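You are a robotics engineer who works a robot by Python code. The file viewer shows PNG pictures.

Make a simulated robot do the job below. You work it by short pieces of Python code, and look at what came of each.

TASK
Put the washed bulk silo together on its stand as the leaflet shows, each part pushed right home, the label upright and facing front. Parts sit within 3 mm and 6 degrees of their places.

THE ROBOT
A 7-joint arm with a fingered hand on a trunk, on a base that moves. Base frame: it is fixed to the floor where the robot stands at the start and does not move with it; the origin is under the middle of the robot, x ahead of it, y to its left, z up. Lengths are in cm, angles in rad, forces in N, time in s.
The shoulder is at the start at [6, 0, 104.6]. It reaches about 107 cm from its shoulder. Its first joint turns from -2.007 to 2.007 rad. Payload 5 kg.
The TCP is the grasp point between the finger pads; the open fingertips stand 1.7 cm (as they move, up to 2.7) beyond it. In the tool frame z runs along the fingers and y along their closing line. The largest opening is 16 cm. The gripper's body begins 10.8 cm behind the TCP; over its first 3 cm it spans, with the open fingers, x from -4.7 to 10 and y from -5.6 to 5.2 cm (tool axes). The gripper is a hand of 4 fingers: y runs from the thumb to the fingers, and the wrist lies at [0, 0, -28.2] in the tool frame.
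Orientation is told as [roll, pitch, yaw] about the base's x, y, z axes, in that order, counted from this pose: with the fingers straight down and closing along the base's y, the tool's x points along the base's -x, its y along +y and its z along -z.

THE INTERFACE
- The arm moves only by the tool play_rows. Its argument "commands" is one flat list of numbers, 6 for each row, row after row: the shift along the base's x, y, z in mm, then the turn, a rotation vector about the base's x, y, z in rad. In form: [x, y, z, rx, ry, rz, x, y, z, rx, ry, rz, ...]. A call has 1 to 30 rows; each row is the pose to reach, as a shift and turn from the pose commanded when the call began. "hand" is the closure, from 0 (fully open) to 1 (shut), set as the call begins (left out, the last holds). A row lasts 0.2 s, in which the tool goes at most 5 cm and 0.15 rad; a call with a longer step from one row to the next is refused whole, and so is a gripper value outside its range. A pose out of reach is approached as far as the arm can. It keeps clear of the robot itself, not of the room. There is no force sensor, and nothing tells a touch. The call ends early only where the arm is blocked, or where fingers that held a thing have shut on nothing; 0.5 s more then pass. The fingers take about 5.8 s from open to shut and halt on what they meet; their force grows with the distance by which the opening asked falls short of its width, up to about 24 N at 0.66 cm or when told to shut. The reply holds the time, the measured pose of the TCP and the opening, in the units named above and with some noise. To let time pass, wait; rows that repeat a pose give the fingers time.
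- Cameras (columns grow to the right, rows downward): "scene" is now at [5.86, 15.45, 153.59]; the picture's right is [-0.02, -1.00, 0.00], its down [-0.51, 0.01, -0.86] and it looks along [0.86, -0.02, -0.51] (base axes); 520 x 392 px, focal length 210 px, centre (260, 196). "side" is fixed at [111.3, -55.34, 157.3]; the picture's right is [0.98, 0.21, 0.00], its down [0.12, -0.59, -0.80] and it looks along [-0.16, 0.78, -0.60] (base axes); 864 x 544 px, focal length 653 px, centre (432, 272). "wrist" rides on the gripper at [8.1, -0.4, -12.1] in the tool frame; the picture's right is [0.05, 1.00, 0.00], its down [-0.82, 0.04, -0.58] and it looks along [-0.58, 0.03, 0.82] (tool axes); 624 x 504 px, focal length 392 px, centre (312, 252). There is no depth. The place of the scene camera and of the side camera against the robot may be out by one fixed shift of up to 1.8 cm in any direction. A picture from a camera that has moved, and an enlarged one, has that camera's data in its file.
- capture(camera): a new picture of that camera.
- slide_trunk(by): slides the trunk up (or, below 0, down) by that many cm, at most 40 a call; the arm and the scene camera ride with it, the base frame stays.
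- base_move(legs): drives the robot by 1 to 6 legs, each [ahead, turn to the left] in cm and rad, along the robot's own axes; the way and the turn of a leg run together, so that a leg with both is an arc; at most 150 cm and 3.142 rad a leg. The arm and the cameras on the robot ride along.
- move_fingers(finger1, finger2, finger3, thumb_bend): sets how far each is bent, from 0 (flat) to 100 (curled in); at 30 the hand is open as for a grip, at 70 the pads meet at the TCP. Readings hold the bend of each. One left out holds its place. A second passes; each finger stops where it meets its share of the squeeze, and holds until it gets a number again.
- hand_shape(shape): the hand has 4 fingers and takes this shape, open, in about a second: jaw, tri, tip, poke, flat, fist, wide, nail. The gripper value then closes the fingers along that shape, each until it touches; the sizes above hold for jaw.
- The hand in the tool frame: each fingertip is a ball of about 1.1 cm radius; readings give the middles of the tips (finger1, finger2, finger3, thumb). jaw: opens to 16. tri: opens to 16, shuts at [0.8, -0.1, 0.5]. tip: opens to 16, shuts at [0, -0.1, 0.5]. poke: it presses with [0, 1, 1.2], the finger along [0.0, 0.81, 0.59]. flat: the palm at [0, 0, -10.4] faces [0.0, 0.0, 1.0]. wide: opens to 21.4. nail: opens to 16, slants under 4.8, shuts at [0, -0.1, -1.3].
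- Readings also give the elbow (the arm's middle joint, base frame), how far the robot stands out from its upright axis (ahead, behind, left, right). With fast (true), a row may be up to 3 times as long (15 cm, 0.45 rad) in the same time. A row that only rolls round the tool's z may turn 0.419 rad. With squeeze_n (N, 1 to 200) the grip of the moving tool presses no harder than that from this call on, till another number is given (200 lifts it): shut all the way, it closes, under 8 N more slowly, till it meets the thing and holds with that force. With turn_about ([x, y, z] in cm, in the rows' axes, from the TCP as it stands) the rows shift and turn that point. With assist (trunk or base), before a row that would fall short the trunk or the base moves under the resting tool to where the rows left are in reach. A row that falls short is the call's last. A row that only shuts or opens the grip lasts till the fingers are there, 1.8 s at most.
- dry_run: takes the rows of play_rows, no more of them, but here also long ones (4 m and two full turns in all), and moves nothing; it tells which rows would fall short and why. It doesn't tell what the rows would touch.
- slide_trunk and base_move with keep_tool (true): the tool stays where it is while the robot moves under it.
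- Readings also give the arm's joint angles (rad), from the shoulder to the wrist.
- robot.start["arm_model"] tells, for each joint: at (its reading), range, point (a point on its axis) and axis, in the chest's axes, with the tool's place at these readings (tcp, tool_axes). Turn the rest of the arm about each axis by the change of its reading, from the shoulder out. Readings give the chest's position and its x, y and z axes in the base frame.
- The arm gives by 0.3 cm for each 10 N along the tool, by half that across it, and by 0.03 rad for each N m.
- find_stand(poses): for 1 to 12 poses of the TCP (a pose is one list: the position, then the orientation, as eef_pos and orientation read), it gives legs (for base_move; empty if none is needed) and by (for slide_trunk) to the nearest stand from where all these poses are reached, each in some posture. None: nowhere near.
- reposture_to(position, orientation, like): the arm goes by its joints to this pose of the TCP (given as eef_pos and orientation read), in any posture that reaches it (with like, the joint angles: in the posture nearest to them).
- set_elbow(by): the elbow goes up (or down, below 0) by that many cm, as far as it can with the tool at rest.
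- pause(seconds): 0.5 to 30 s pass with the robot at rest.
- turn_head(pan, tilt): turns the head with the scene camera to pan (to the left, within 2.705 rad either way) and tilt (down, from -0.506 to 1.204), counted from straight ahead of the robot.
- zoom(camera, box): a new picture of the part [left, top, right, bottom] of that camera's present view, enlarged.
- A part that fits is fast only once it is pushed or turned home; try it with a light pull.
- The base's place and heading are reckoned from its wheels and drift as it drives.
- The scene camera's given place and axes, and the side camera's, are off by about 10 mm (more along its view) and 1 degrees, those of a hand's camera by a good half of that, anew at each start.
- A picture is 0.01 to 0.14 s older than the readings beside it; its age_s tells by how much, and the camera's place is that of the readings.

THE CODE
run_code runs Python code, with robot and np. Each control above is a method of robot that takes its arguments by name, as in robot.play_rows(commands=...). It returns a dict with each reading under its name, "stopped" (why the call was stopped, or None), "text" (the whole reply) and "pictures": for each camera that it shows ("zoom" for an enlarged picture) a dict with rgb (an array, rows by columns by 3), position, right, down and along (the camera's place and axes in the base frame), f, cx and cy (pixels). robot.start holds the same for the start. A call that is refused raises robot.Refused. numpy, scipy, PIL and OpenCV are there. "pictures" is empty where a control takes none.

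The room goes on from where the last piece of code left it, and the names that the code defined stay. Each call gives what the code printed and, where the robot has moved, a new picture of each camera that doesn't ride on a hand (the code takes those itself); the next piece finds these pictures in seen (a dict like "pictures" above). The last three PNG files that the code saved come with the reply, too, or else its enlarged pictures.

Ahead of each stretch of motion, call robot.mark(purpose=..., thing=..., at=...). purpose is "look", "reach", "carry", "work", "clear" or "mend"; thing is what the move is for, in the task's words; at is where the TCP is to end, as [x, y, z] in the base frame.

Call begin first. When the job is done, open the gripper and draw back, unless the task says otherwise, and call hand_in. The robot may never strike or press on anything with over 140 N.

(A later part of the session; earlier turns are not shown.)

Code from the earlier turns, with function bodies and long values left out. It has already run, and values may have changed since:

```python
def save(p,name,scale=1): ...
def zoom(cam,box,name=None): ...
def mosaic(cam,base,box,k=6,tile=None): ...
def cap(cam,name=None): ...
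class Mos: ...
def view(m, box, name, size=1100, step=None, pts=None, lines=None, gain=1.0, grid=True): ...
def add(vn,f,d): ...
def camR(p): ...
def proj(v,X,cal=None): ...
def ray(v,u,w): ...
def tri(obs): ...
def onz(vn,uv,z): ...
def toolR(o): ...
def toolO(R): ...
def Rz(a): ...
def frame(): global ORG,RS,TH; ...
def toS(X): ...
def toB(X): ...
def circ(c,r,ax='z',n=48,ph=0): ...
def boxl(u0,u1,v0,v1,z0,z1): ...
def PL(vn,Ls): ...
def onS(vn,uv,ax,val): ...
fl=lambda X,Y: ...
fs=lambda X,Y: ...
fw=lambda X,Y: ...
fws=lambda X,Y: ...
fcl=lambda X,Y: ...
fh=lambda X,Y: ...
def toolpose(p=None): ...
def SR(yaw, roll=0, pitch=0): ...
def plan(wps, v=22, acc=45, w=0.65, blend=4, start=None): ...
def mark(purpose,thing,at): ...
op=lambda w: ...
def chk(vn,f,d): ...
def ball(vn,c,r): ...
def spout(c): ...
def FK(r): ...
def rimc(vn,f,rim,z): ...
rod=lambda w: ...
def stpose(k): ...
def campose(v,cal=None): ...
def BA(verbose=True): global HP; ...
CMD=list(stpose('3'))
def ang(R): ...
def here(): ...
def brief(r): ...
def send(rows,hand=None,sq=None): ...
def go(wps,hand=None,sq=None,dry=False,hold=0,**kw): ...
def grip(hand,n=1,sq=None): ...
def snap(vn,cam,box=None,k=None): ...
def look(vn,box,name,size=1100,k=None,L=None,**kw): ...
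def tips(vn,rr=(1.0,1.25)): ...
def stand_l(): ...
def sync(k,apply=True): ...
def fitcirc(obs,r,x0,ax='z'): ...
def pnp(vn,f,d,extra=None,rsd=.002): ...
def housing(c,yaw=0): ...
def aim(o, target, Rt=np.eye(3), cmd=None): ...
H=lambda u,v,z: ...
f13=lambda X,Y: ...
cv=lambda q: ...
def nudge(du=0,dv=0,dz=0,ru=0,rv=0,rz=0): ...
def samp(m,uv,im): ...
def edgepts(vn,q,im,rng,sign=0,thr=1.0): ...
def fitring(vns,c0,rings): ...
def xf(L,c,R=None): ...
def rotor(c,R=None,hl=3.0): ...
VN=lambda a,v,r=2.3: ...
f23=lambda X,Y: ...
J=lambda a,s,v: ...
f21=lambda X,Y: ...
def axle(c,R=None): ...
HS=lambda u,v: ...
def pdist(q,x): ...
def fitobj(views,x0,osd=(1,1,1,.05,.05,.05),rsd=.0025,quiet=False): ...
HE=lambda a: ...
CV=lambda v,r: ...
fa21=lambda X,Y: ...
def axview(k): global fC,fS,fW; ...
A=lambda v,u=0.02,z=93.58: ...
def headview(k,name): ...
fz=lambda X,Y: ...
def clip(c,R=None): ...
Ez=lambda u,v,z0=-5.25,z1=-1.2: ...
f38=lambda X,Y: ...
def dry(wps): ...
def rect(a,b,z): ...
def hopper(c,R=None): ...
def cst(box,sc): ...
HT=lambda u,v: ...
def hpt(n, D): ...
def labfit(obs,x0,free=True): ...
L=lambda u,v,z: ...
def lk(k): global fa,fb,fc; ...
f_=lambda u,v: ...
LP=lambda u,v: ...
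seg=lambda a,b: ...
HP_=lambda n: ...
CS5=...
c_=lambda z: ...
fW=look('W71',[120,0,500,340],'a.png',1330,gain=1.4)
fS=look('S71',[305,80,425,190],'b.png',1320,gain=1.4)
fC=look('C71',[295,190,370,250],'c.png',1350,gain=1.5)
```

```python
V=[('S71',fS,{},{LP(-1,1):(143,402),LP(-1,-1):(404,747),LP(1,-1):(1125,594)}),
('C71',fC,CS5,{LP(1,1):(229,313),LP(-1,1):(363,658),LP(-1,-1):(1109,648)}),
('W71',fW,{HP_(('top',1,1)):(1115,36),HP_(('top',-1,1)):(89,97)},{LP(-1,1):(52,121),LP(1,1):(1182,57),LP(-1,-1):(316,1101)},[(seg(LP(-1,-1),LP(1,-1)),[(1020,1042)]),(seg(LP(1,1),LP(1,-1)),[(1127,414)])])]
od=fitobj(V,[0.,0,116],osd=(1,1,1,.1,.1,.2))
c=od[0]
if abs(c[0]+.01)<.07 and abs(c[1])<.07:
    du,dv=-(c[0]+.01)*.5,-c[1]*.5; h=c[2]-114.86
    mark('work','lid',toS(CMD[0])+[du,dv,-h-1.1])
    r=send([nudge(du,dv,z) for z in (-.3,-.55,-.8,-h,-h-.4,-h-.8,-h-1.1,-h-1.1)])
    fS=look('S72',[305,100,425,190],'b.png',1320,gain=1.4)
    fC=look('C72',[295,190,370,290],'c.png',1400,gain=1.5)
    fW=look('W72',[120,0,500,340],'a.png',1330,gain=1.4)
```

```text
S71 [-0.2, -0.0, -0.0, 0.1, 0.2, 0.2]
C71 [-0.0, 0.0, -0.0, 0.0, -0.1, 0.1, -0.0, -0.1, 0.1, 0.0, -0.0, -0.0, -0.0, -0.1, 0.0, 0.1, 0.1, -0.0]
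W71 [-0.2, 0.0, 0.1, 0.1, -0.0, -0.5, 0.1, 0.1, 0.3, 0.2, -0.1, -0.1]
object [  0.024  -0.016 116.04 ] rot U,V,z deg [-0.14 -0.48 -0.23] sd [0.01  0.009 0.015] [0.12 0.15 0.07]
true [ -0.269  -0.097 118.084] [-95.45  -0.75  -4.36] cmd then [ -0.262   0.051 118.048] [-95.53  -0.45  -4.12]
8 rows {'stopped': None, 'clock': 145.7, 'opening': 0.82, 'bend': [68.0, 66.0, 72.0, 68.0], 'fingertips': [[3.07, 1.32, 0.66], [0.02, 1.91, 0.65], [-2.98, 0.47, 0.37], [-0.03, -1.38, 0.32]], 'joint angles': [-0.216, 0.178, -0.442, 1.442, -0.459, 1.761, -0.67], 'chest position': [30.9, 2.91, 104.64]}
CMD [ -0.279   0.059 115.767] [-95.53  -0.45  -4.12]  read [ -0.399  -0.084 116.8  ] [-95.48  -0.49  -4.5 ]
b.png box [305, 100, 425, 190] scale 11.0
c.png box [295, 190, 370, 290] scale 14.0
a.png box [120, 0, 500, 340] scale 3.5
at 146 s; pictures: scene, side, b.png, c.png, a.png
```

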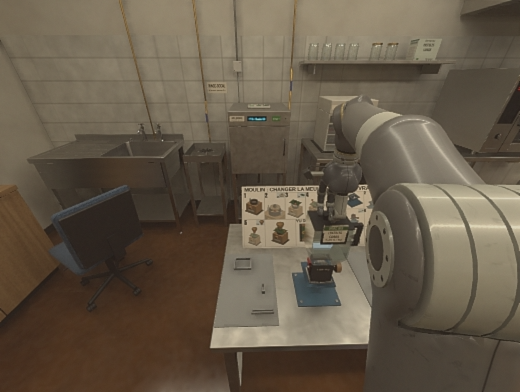

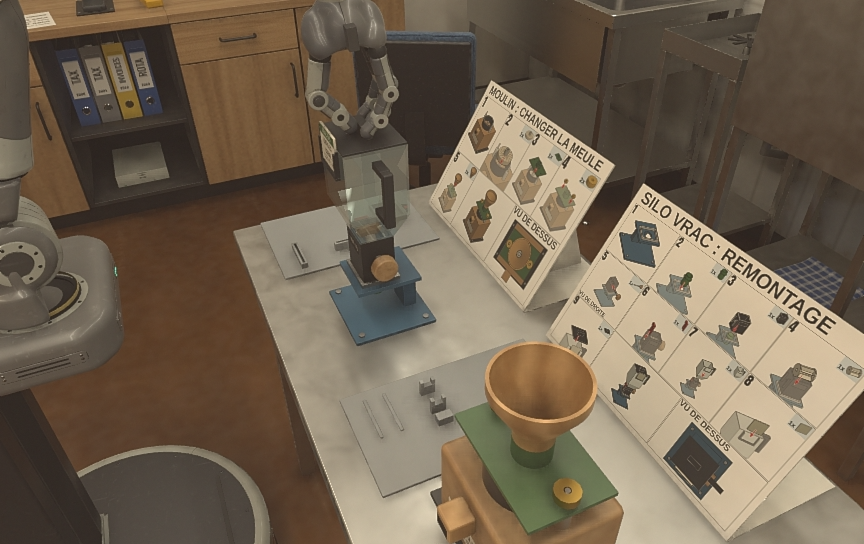

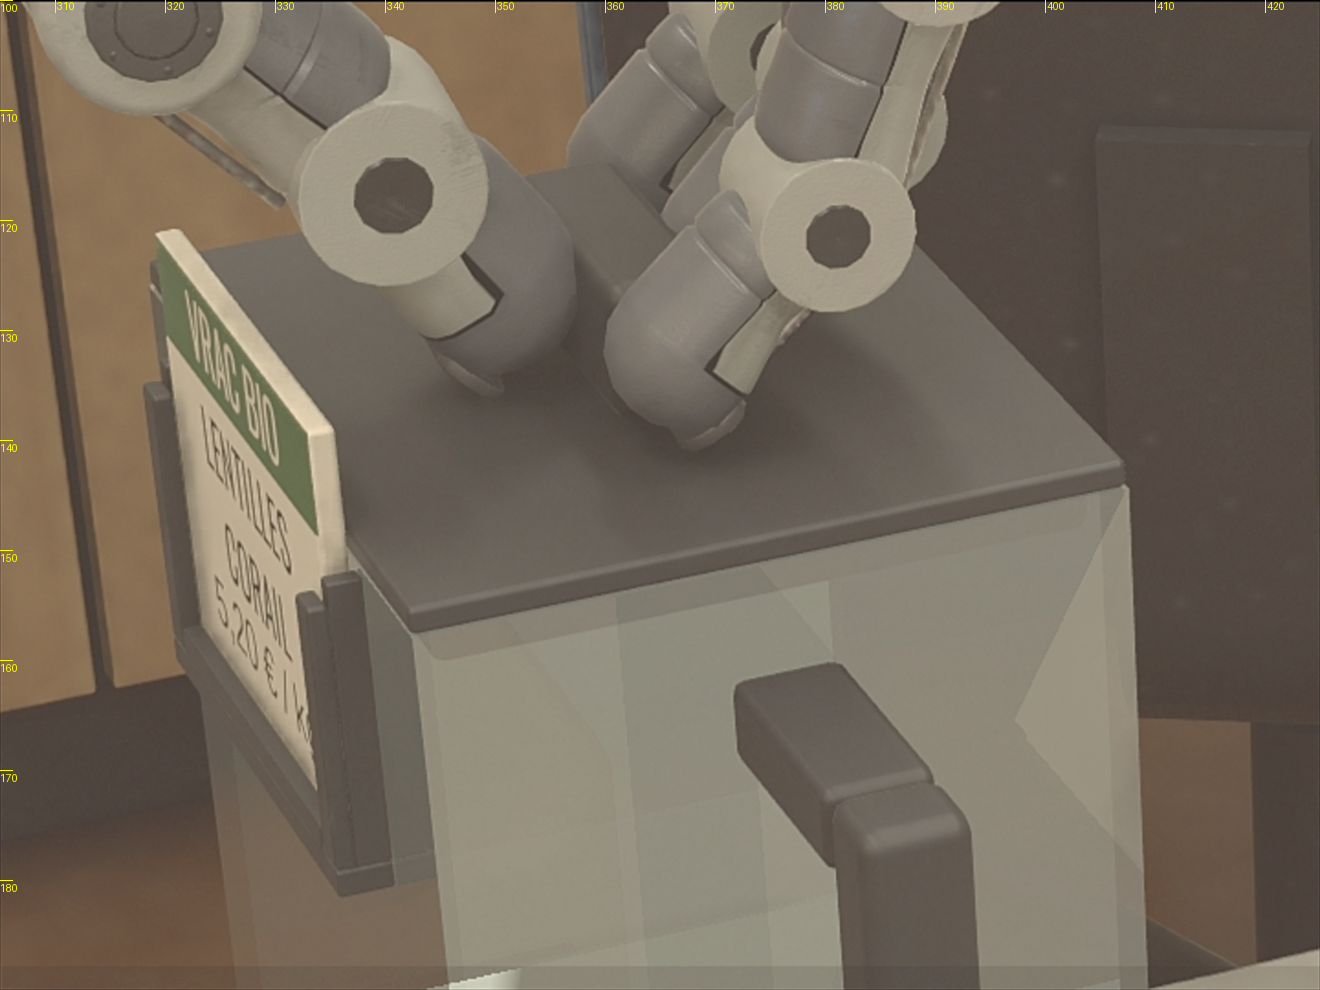

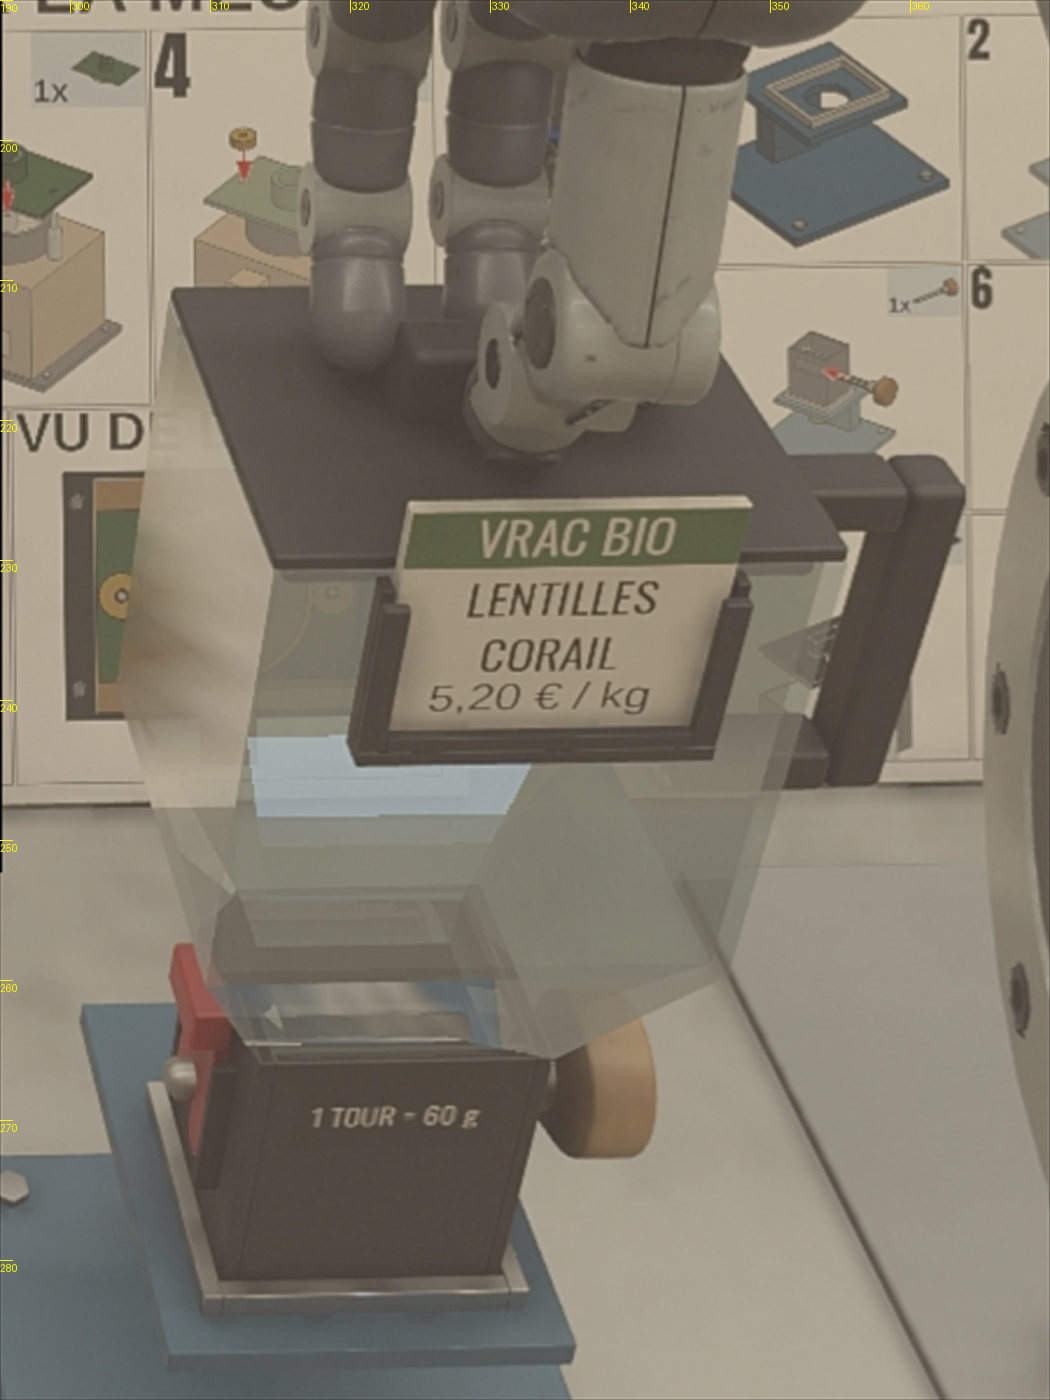

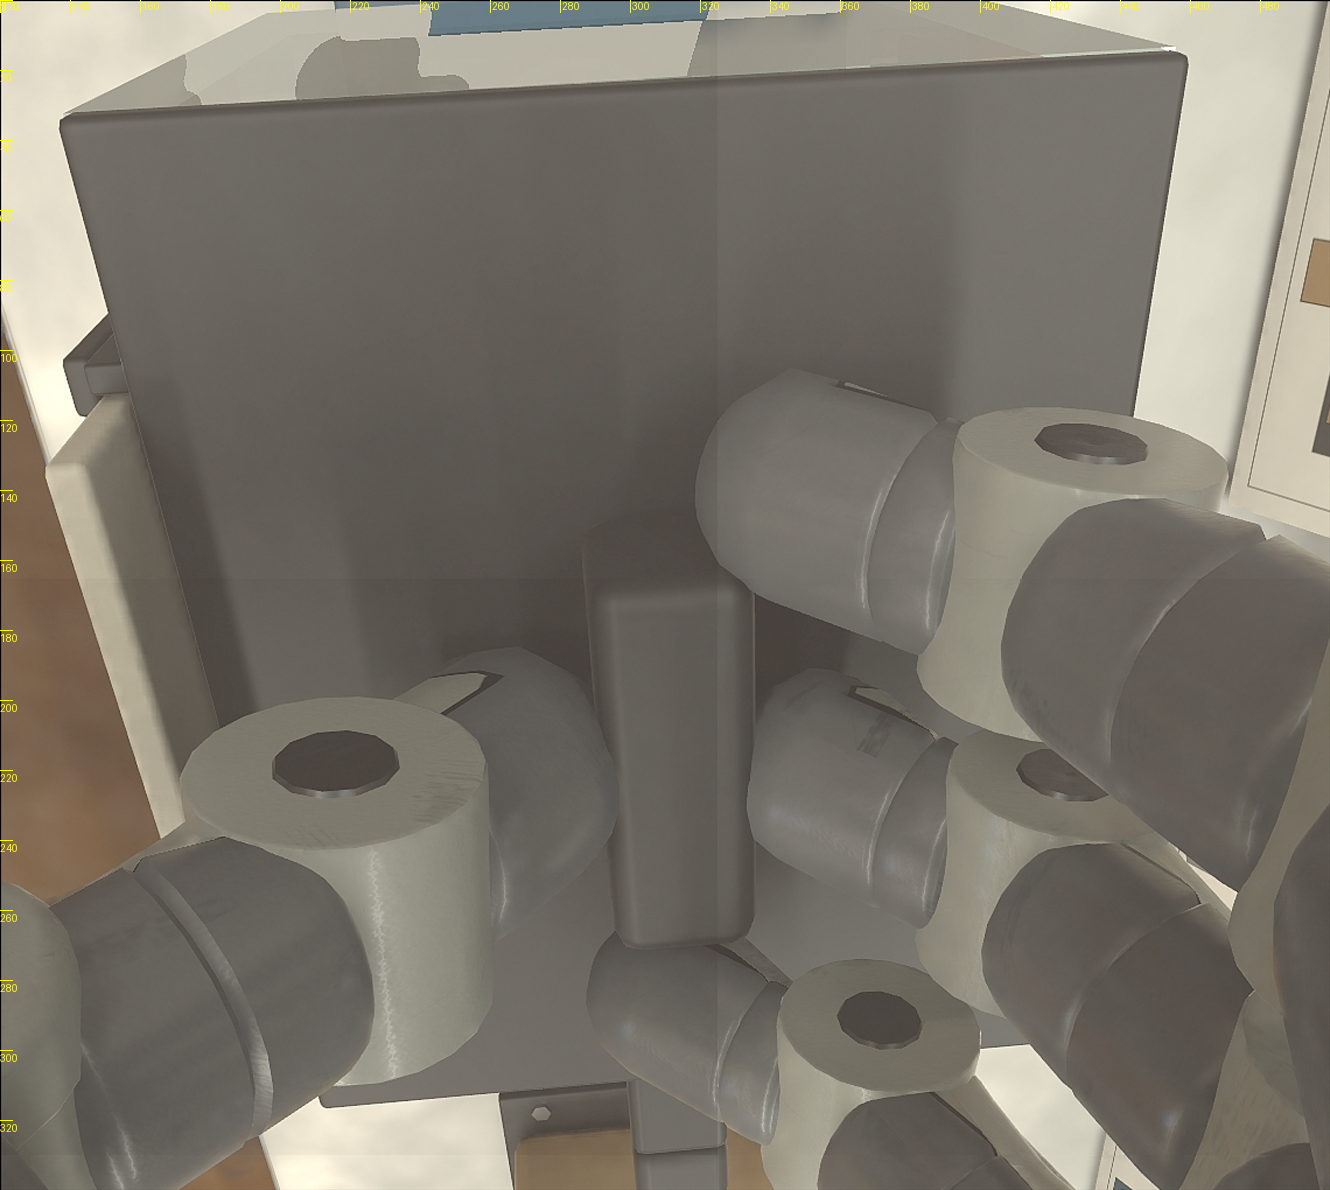

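```python
mark('clear','lid',toS(CMD[0])+[0.2,0,6.5])
r=send([nudge(dz=.5),nudge(dz=.93)])
r=send([nudge()]*4+[nudge(dz=.4),nudge(dz=1.6),nudge(du=.1,dz=3.4),nudge(du=.2,dz=5.5)],hand=op(2.9))
fS=look('S73',[305,100,425,190],'b.png',1320,gain=1.4)
fC=look('C73',[295,190,370,290],'c.png',1400,gain=1.5)
fW=look('W73',[120,0,500,340],'a.png',1330,gain=1.4)
```

```text
2 rows {'stopped': None, 'clock': 146.5, 'opening': 0.7, 'bend': [68.0, 66.0, 73.0, 68.0], 'fingertips': [[3.07, 1.32, 0.66], [0.07, 1.91, 0.7], [-2.96, 0.22, 0.32], [-0.03, -1.38, 0.32]], 'joint angles': [-0.216, 0.176, -0.44, 1.438, -0.463, 1.766, -0.672], 'chest position': [30.91, 2.94, 104.44]}
CMD [ -0.279   0.059 116.697] [-95.53  -0.45  -4.12]  read [ -0.355  -0.091 116.85 ] [-95.48  -0.48  -4.44]
8 rows {'stopped': None, 'clock': 149.4, 'opening': 3.0, 'bend': [63.0, 63.0, 63.0, 63.0], 'fingertips': [[3.07, 2.5, 0.65], [0.0, 2.49, 0.64], [-2.96, 2.47, 0.6], [0.02, -2.76, 0.45]], 'joint angles': [-0.197, 0.208, -0.44, 1.262, -0.552, 1.972, -0.775], 'chest position': [30.94, 2.95, 104.46]}
CMD [ -0.079   0.059 122.197] [-95.53  -0.45  -4.12]  read [  0.025   0.128 122.21 ] [-95.47  -0.54  -4.44]
b.png box [305, 100, 425, 190] scale 11.0
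c.png box [295, 190, 370, 290] scale 14.0
a.png box [120, 0, 500, 340] scale 3.5
at 149 s; pictures: scene, side, b.png, c.png, a.png
```

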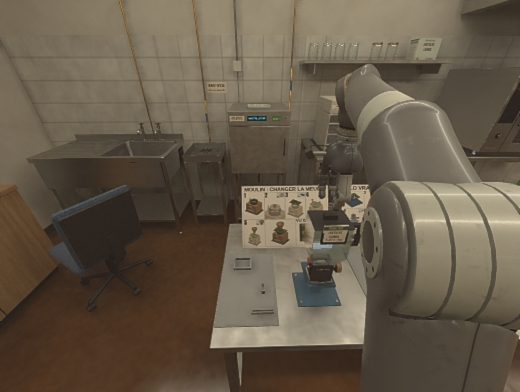

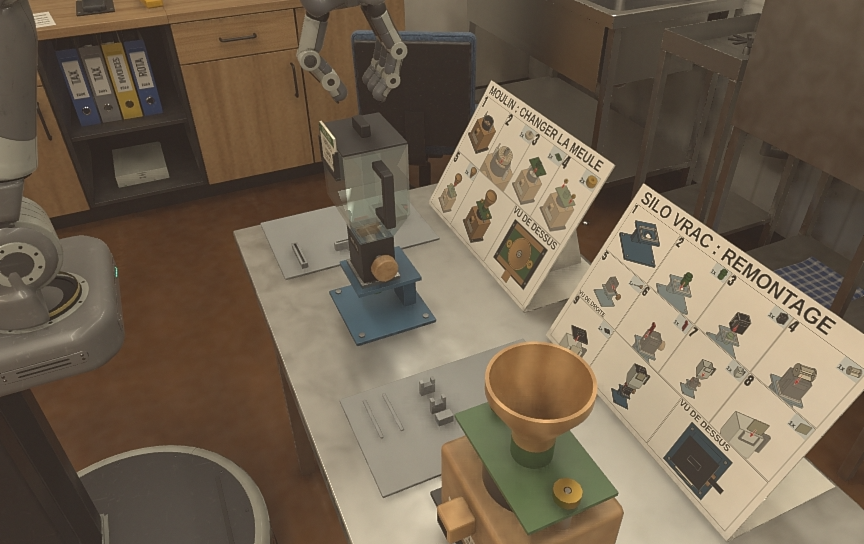

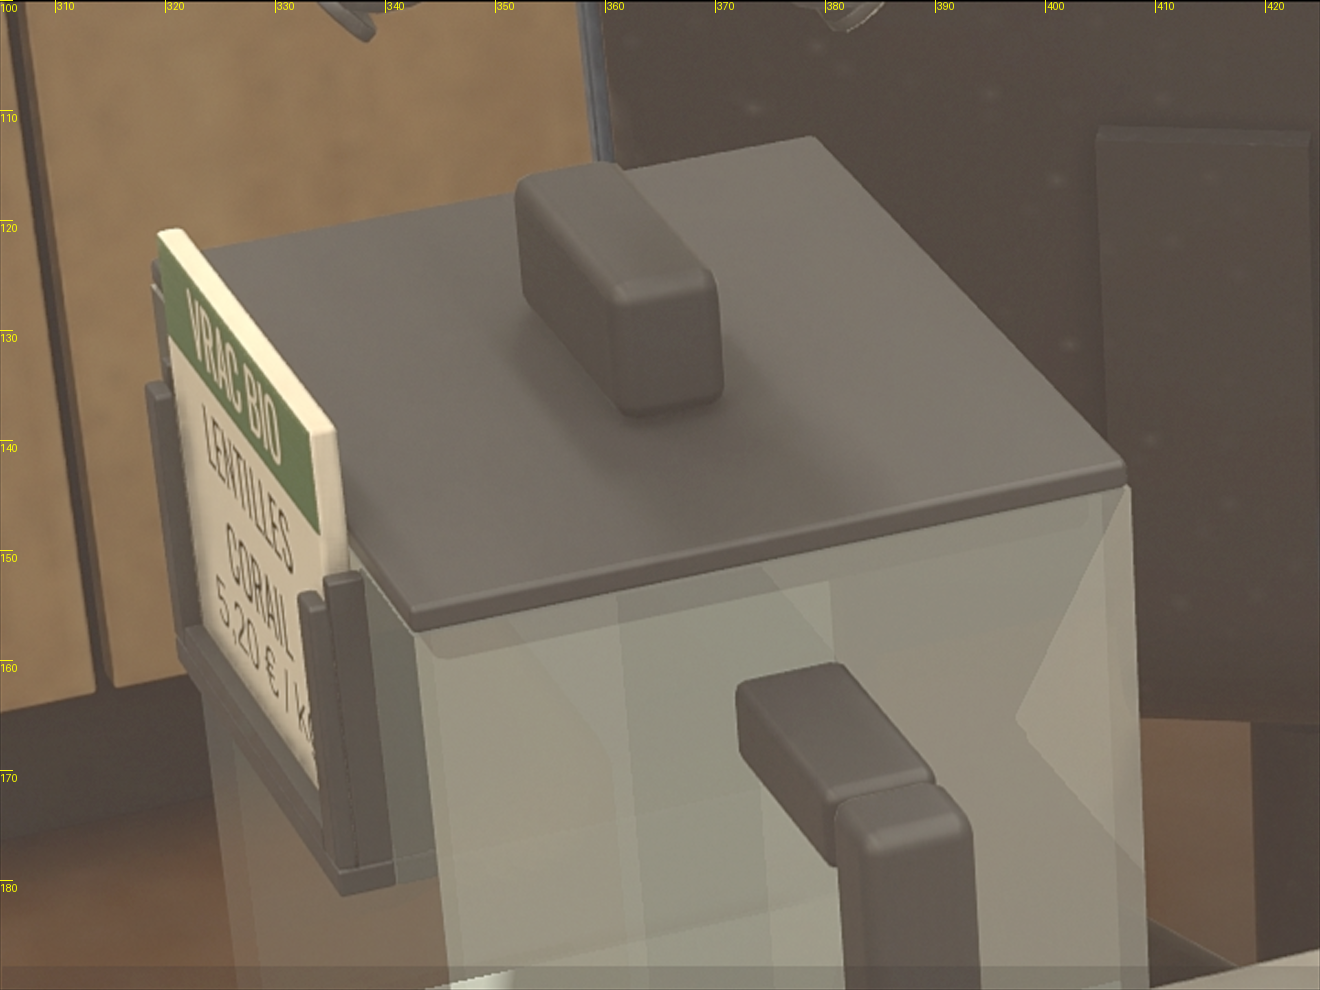

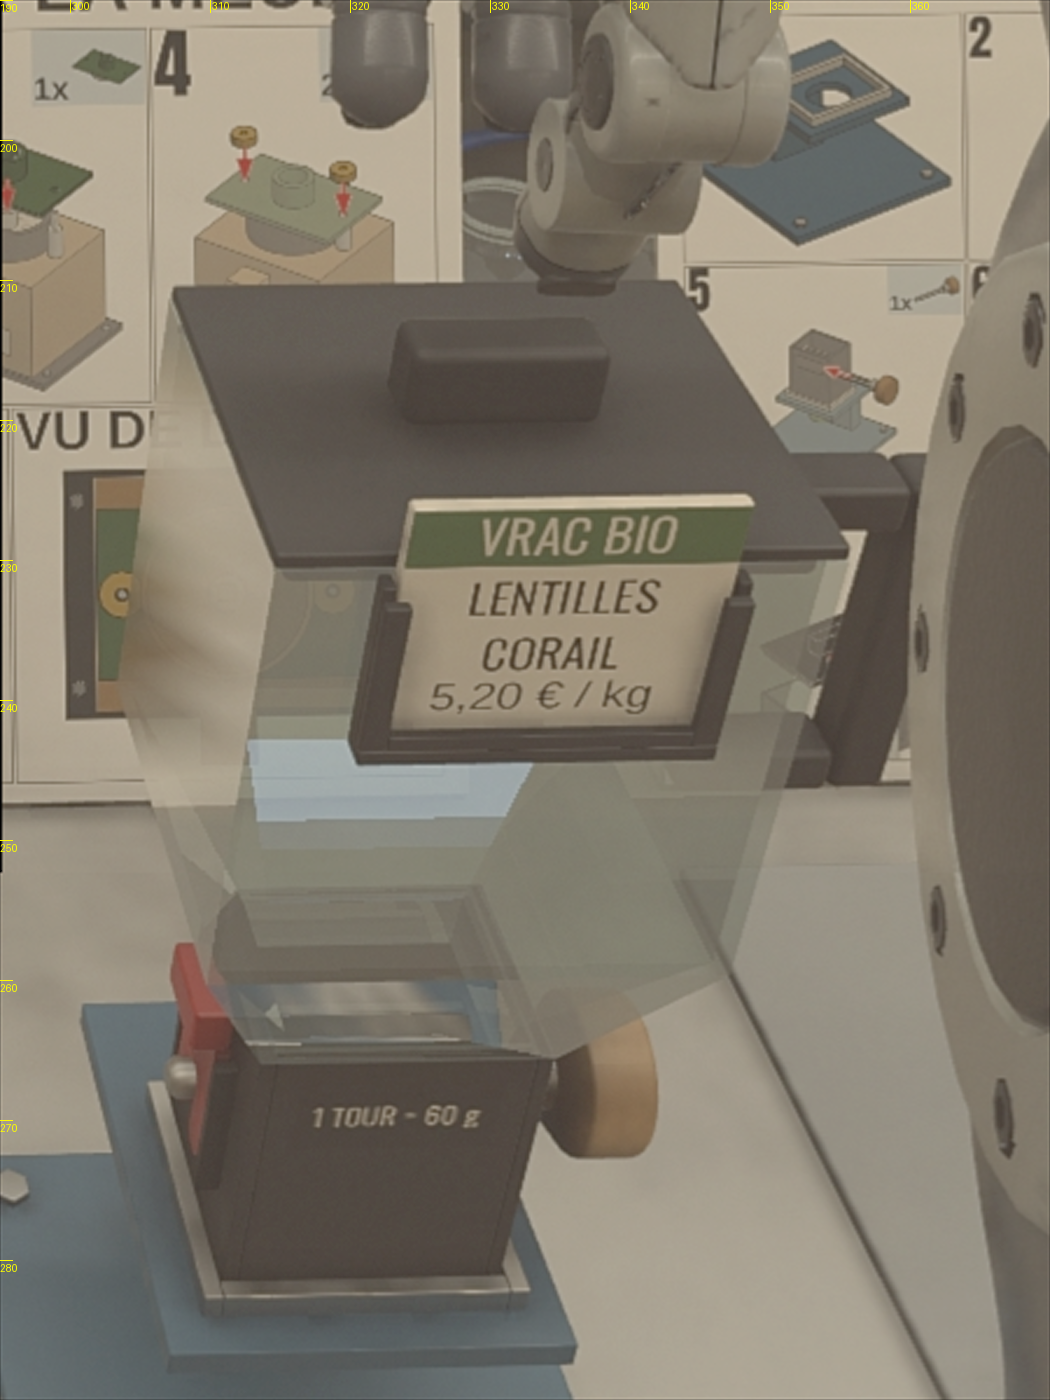

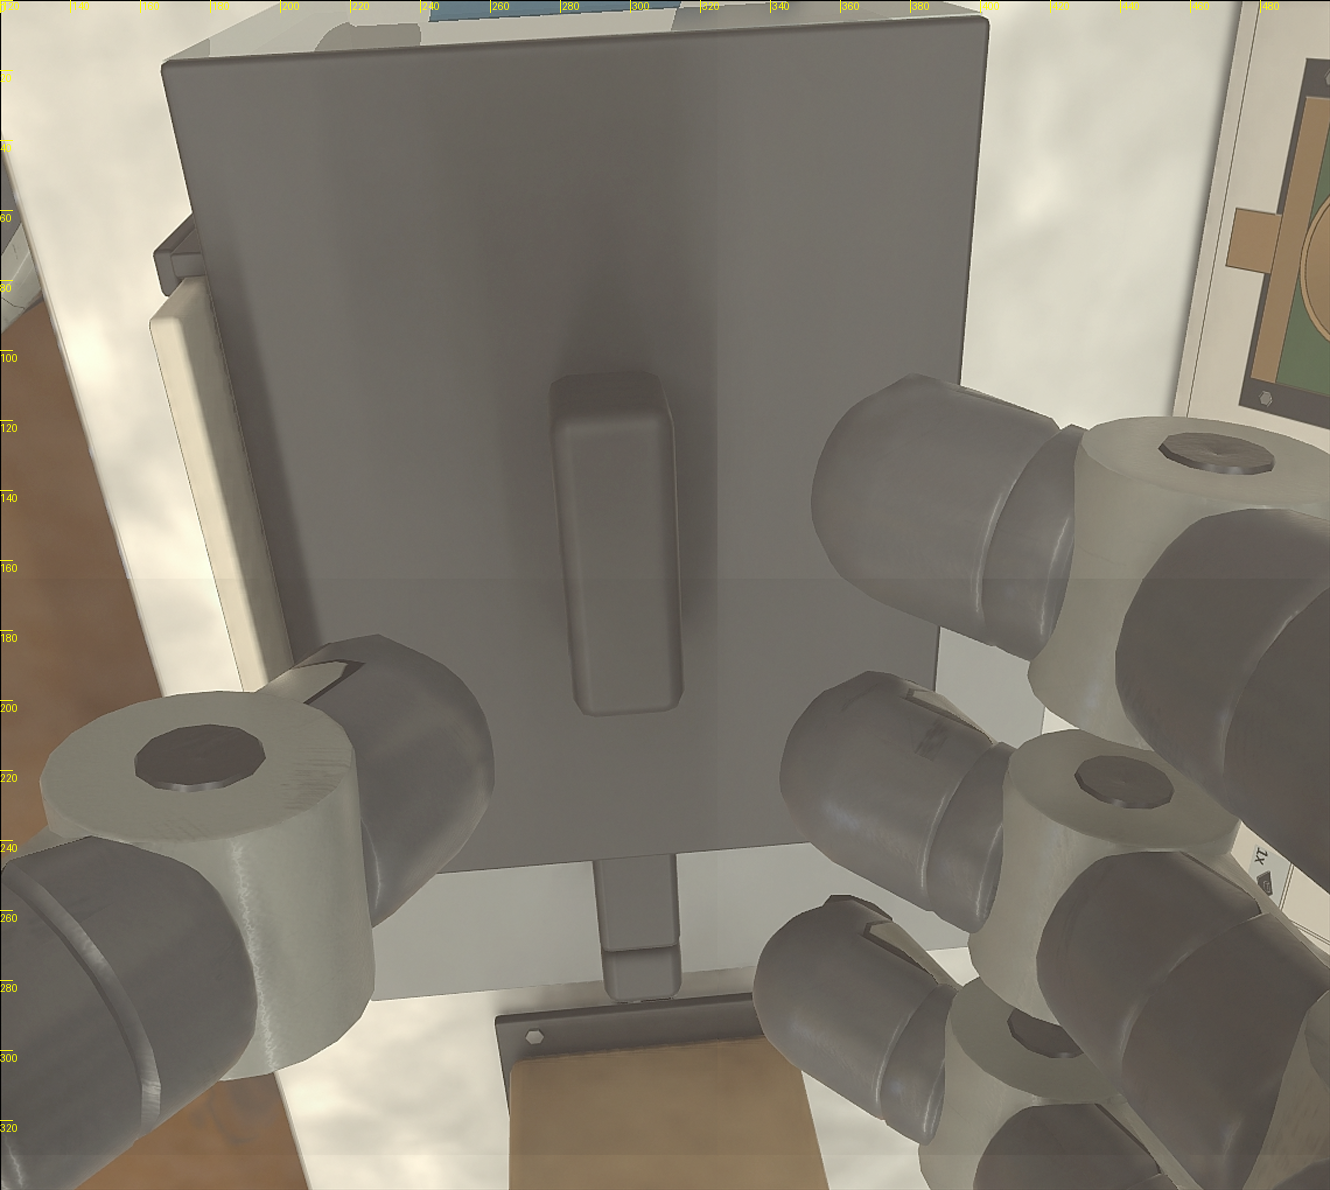

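```python
mark('clear','silo',[-9,24,122])
wps=[([-9,24,122],SR(-90),14)]
go(wps,dry=True)
r=go(wps,hand=0)
fS=look('S74',[300,100,450,350],'b.png',1500,gain=1.3)
fC=look('C74',[285,200,370,312],'c.png',1456,gain=1.5)
fW=look('W74',[290,170,520,500],'a.png',1320,gain=1.3)
print(r['text'])
```

```text
11 every row is in reach
fingertips at the last pose, as now bent (base frame): [[61.2, 48.2, 121.3], [63.0, 45.8, 121.4], [64.7, 43.3, 121.4], [58.7, 42.6, 121.5]]
11 rows {'stopped': None, 'clock': 152.0, 'opening': 15.96, 'bend': [30.0, 30.0, 30.0, 30.0], 'fingertips': [[2.97, 9.0, 0.6], [-0.05, 9.14, 0.62], [-3.05, 9.05, 0.56], [-0.01, -9.27, 0.34]], 'joint angles': [-0.525, 0.066, -0.176, 1.419, -0.667, 2.028, -0.332], 'chest position': [30.91, 2.97, 104.46]}
CMD [ -9.  24. 122.] [-90.  -0.  -0.]  read [ -8.989  23.789 121.95 ] [-89.88   0.    -0.17]
b.png box [300, 100, 450, 350] scale 6.0
c.png box [285, 200, 370, 312] scale 13.0
a.png box [290, 170, 520, 500] scale 4.0
clock: 152.0
eef_pos: [60.97, 44.24, 121.95]
orientation: [0.003, 0.0, -0.944]
opening: 15.96
shape: jaw
bend: [30.0, 30.0, 30.0, 30.0]
fingertips: [[2.97, 9.0, 0.6], [-0.05, 9.14, 0.62], [-3.05, 9.05, 0.56], [-0.01, -9.27, 0.34]]
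joint angles: [-0.525, 0.066, -0.176, 1.419, -0.667, 2.028, -0.332]
elbow: [39.15, 11.95, 142.97]
joints allow a turn about the tool's z of: [3.316, -2.618]
trunk travel left (down, up): [-65.5, 33.5]
robot x, y, heading: [31.27, 3.12, 0.622]
stands out: [58.8, 30.2, 34.5, 34.5]
chest position: [30.91, 2.97, 104.46]
chest axes: [[0.811, 0.585, -0.0001], [-0.585, 0.811, -0.0002], [-0.0001, 0.0003, 1.0]]
head pan, tilt: [-0.019, 0.538]
at 152 s; pictures: scene, side, b.png, c.png, a.png
```

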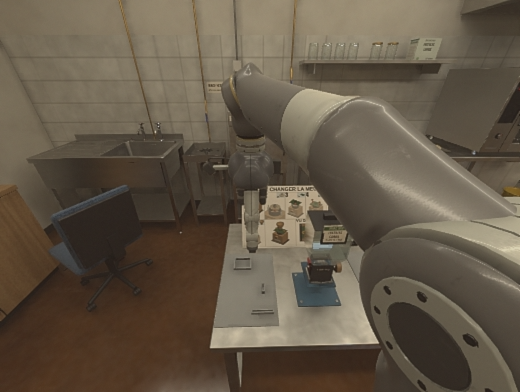

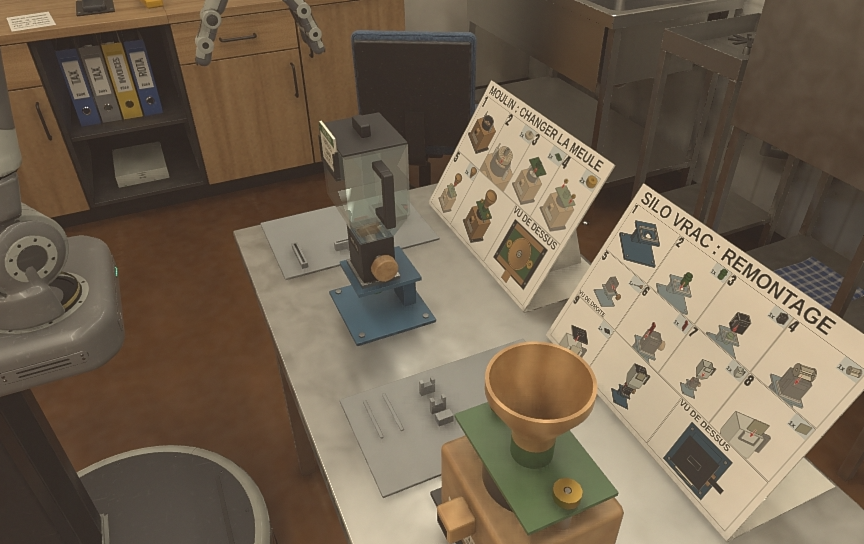

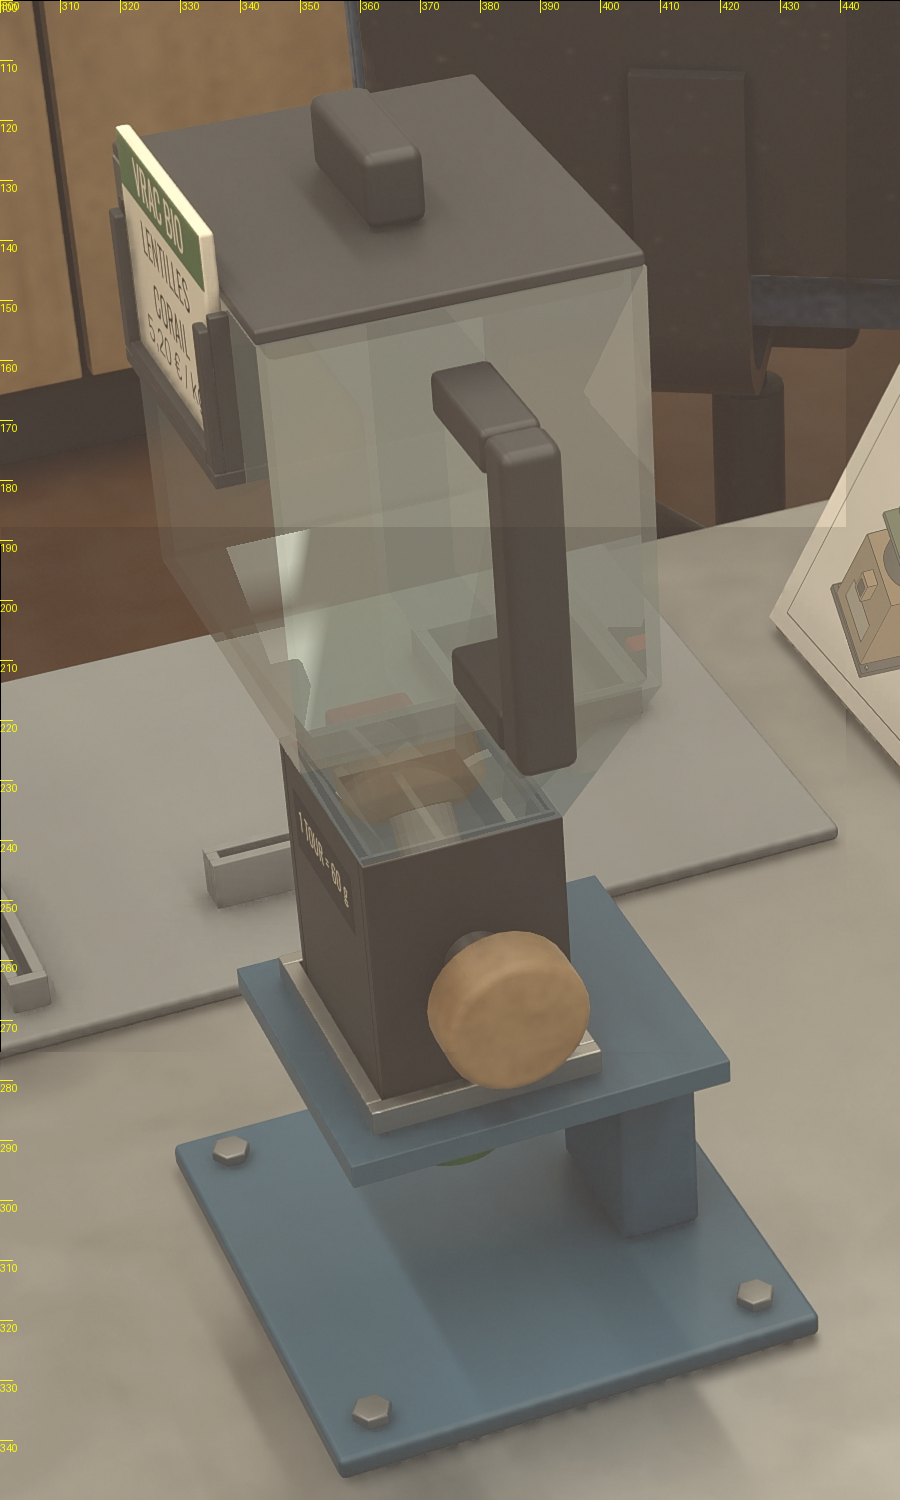

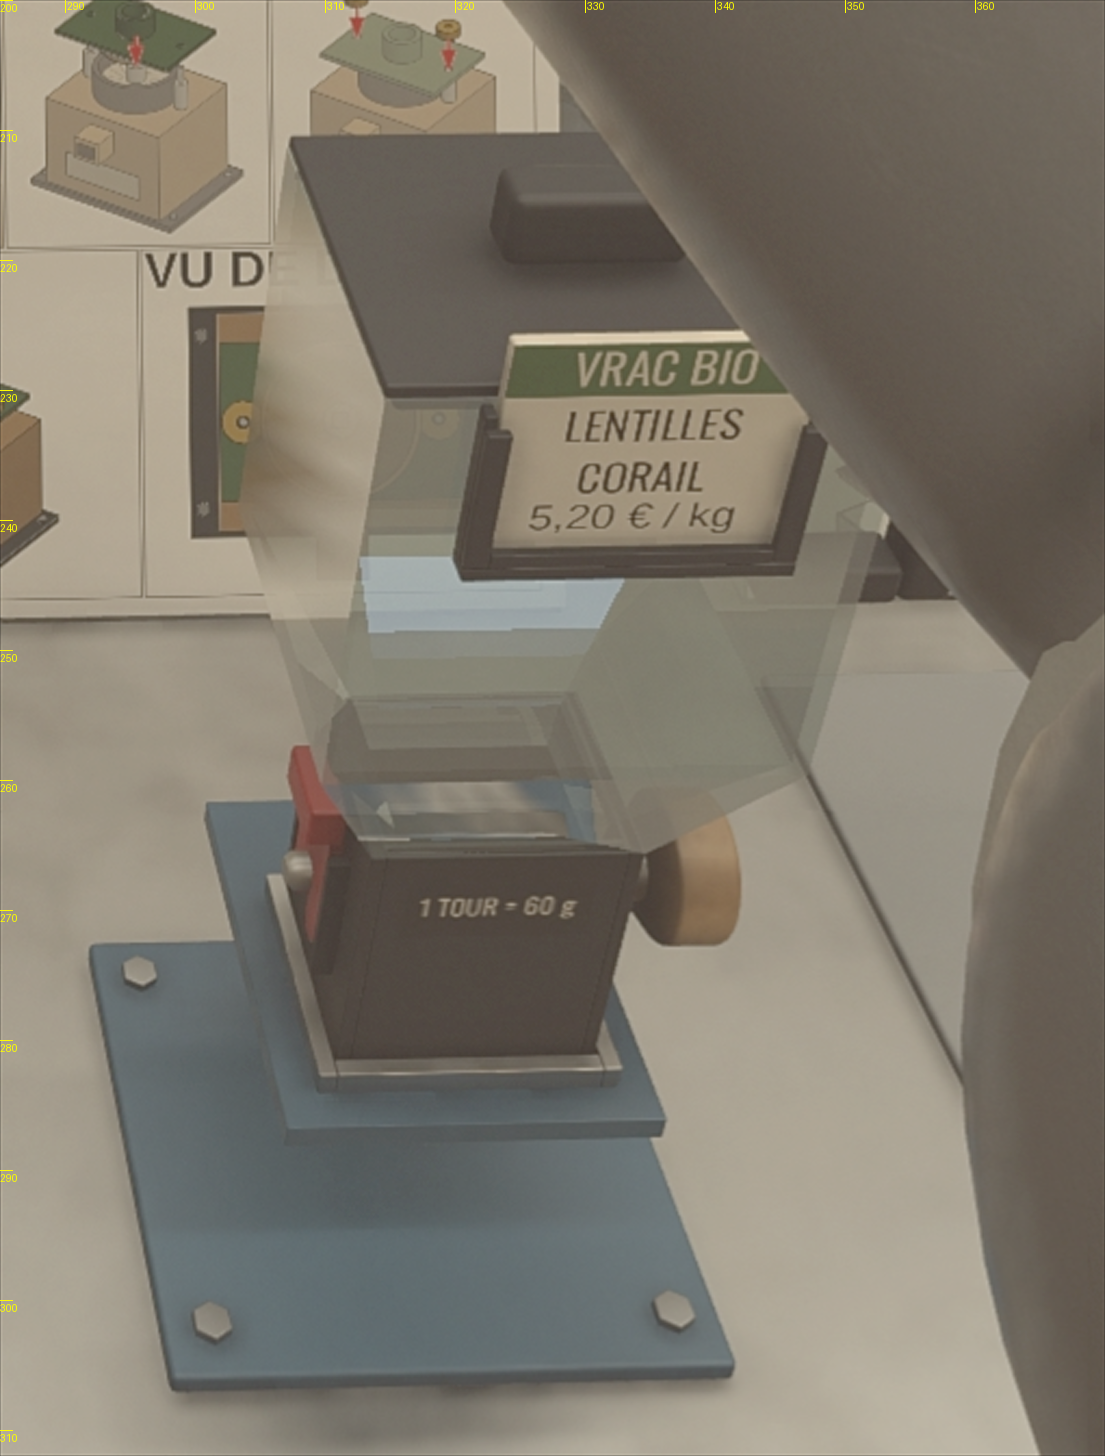

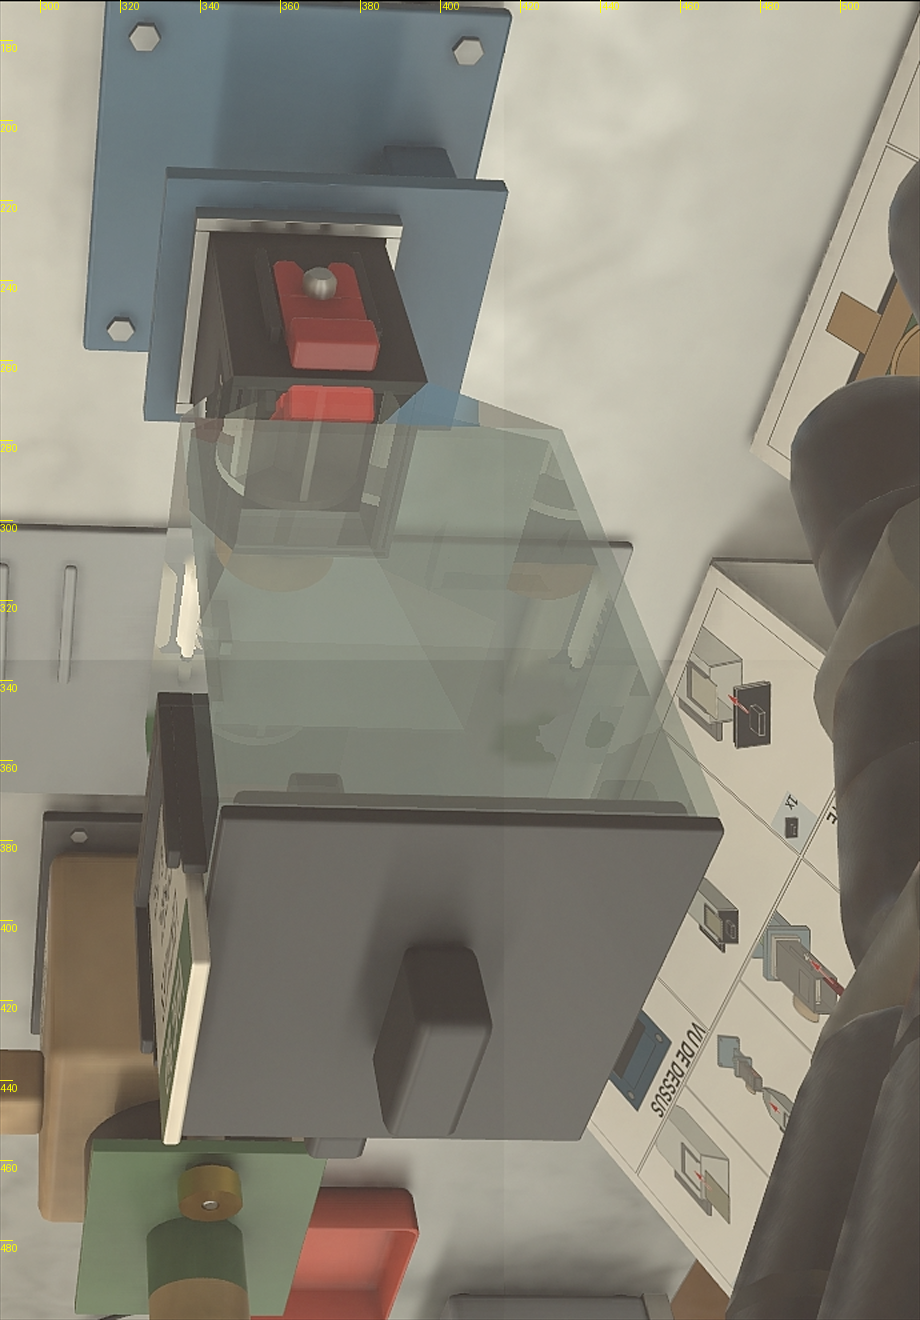

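Request:
hand_in()

```text
Handed in.
```

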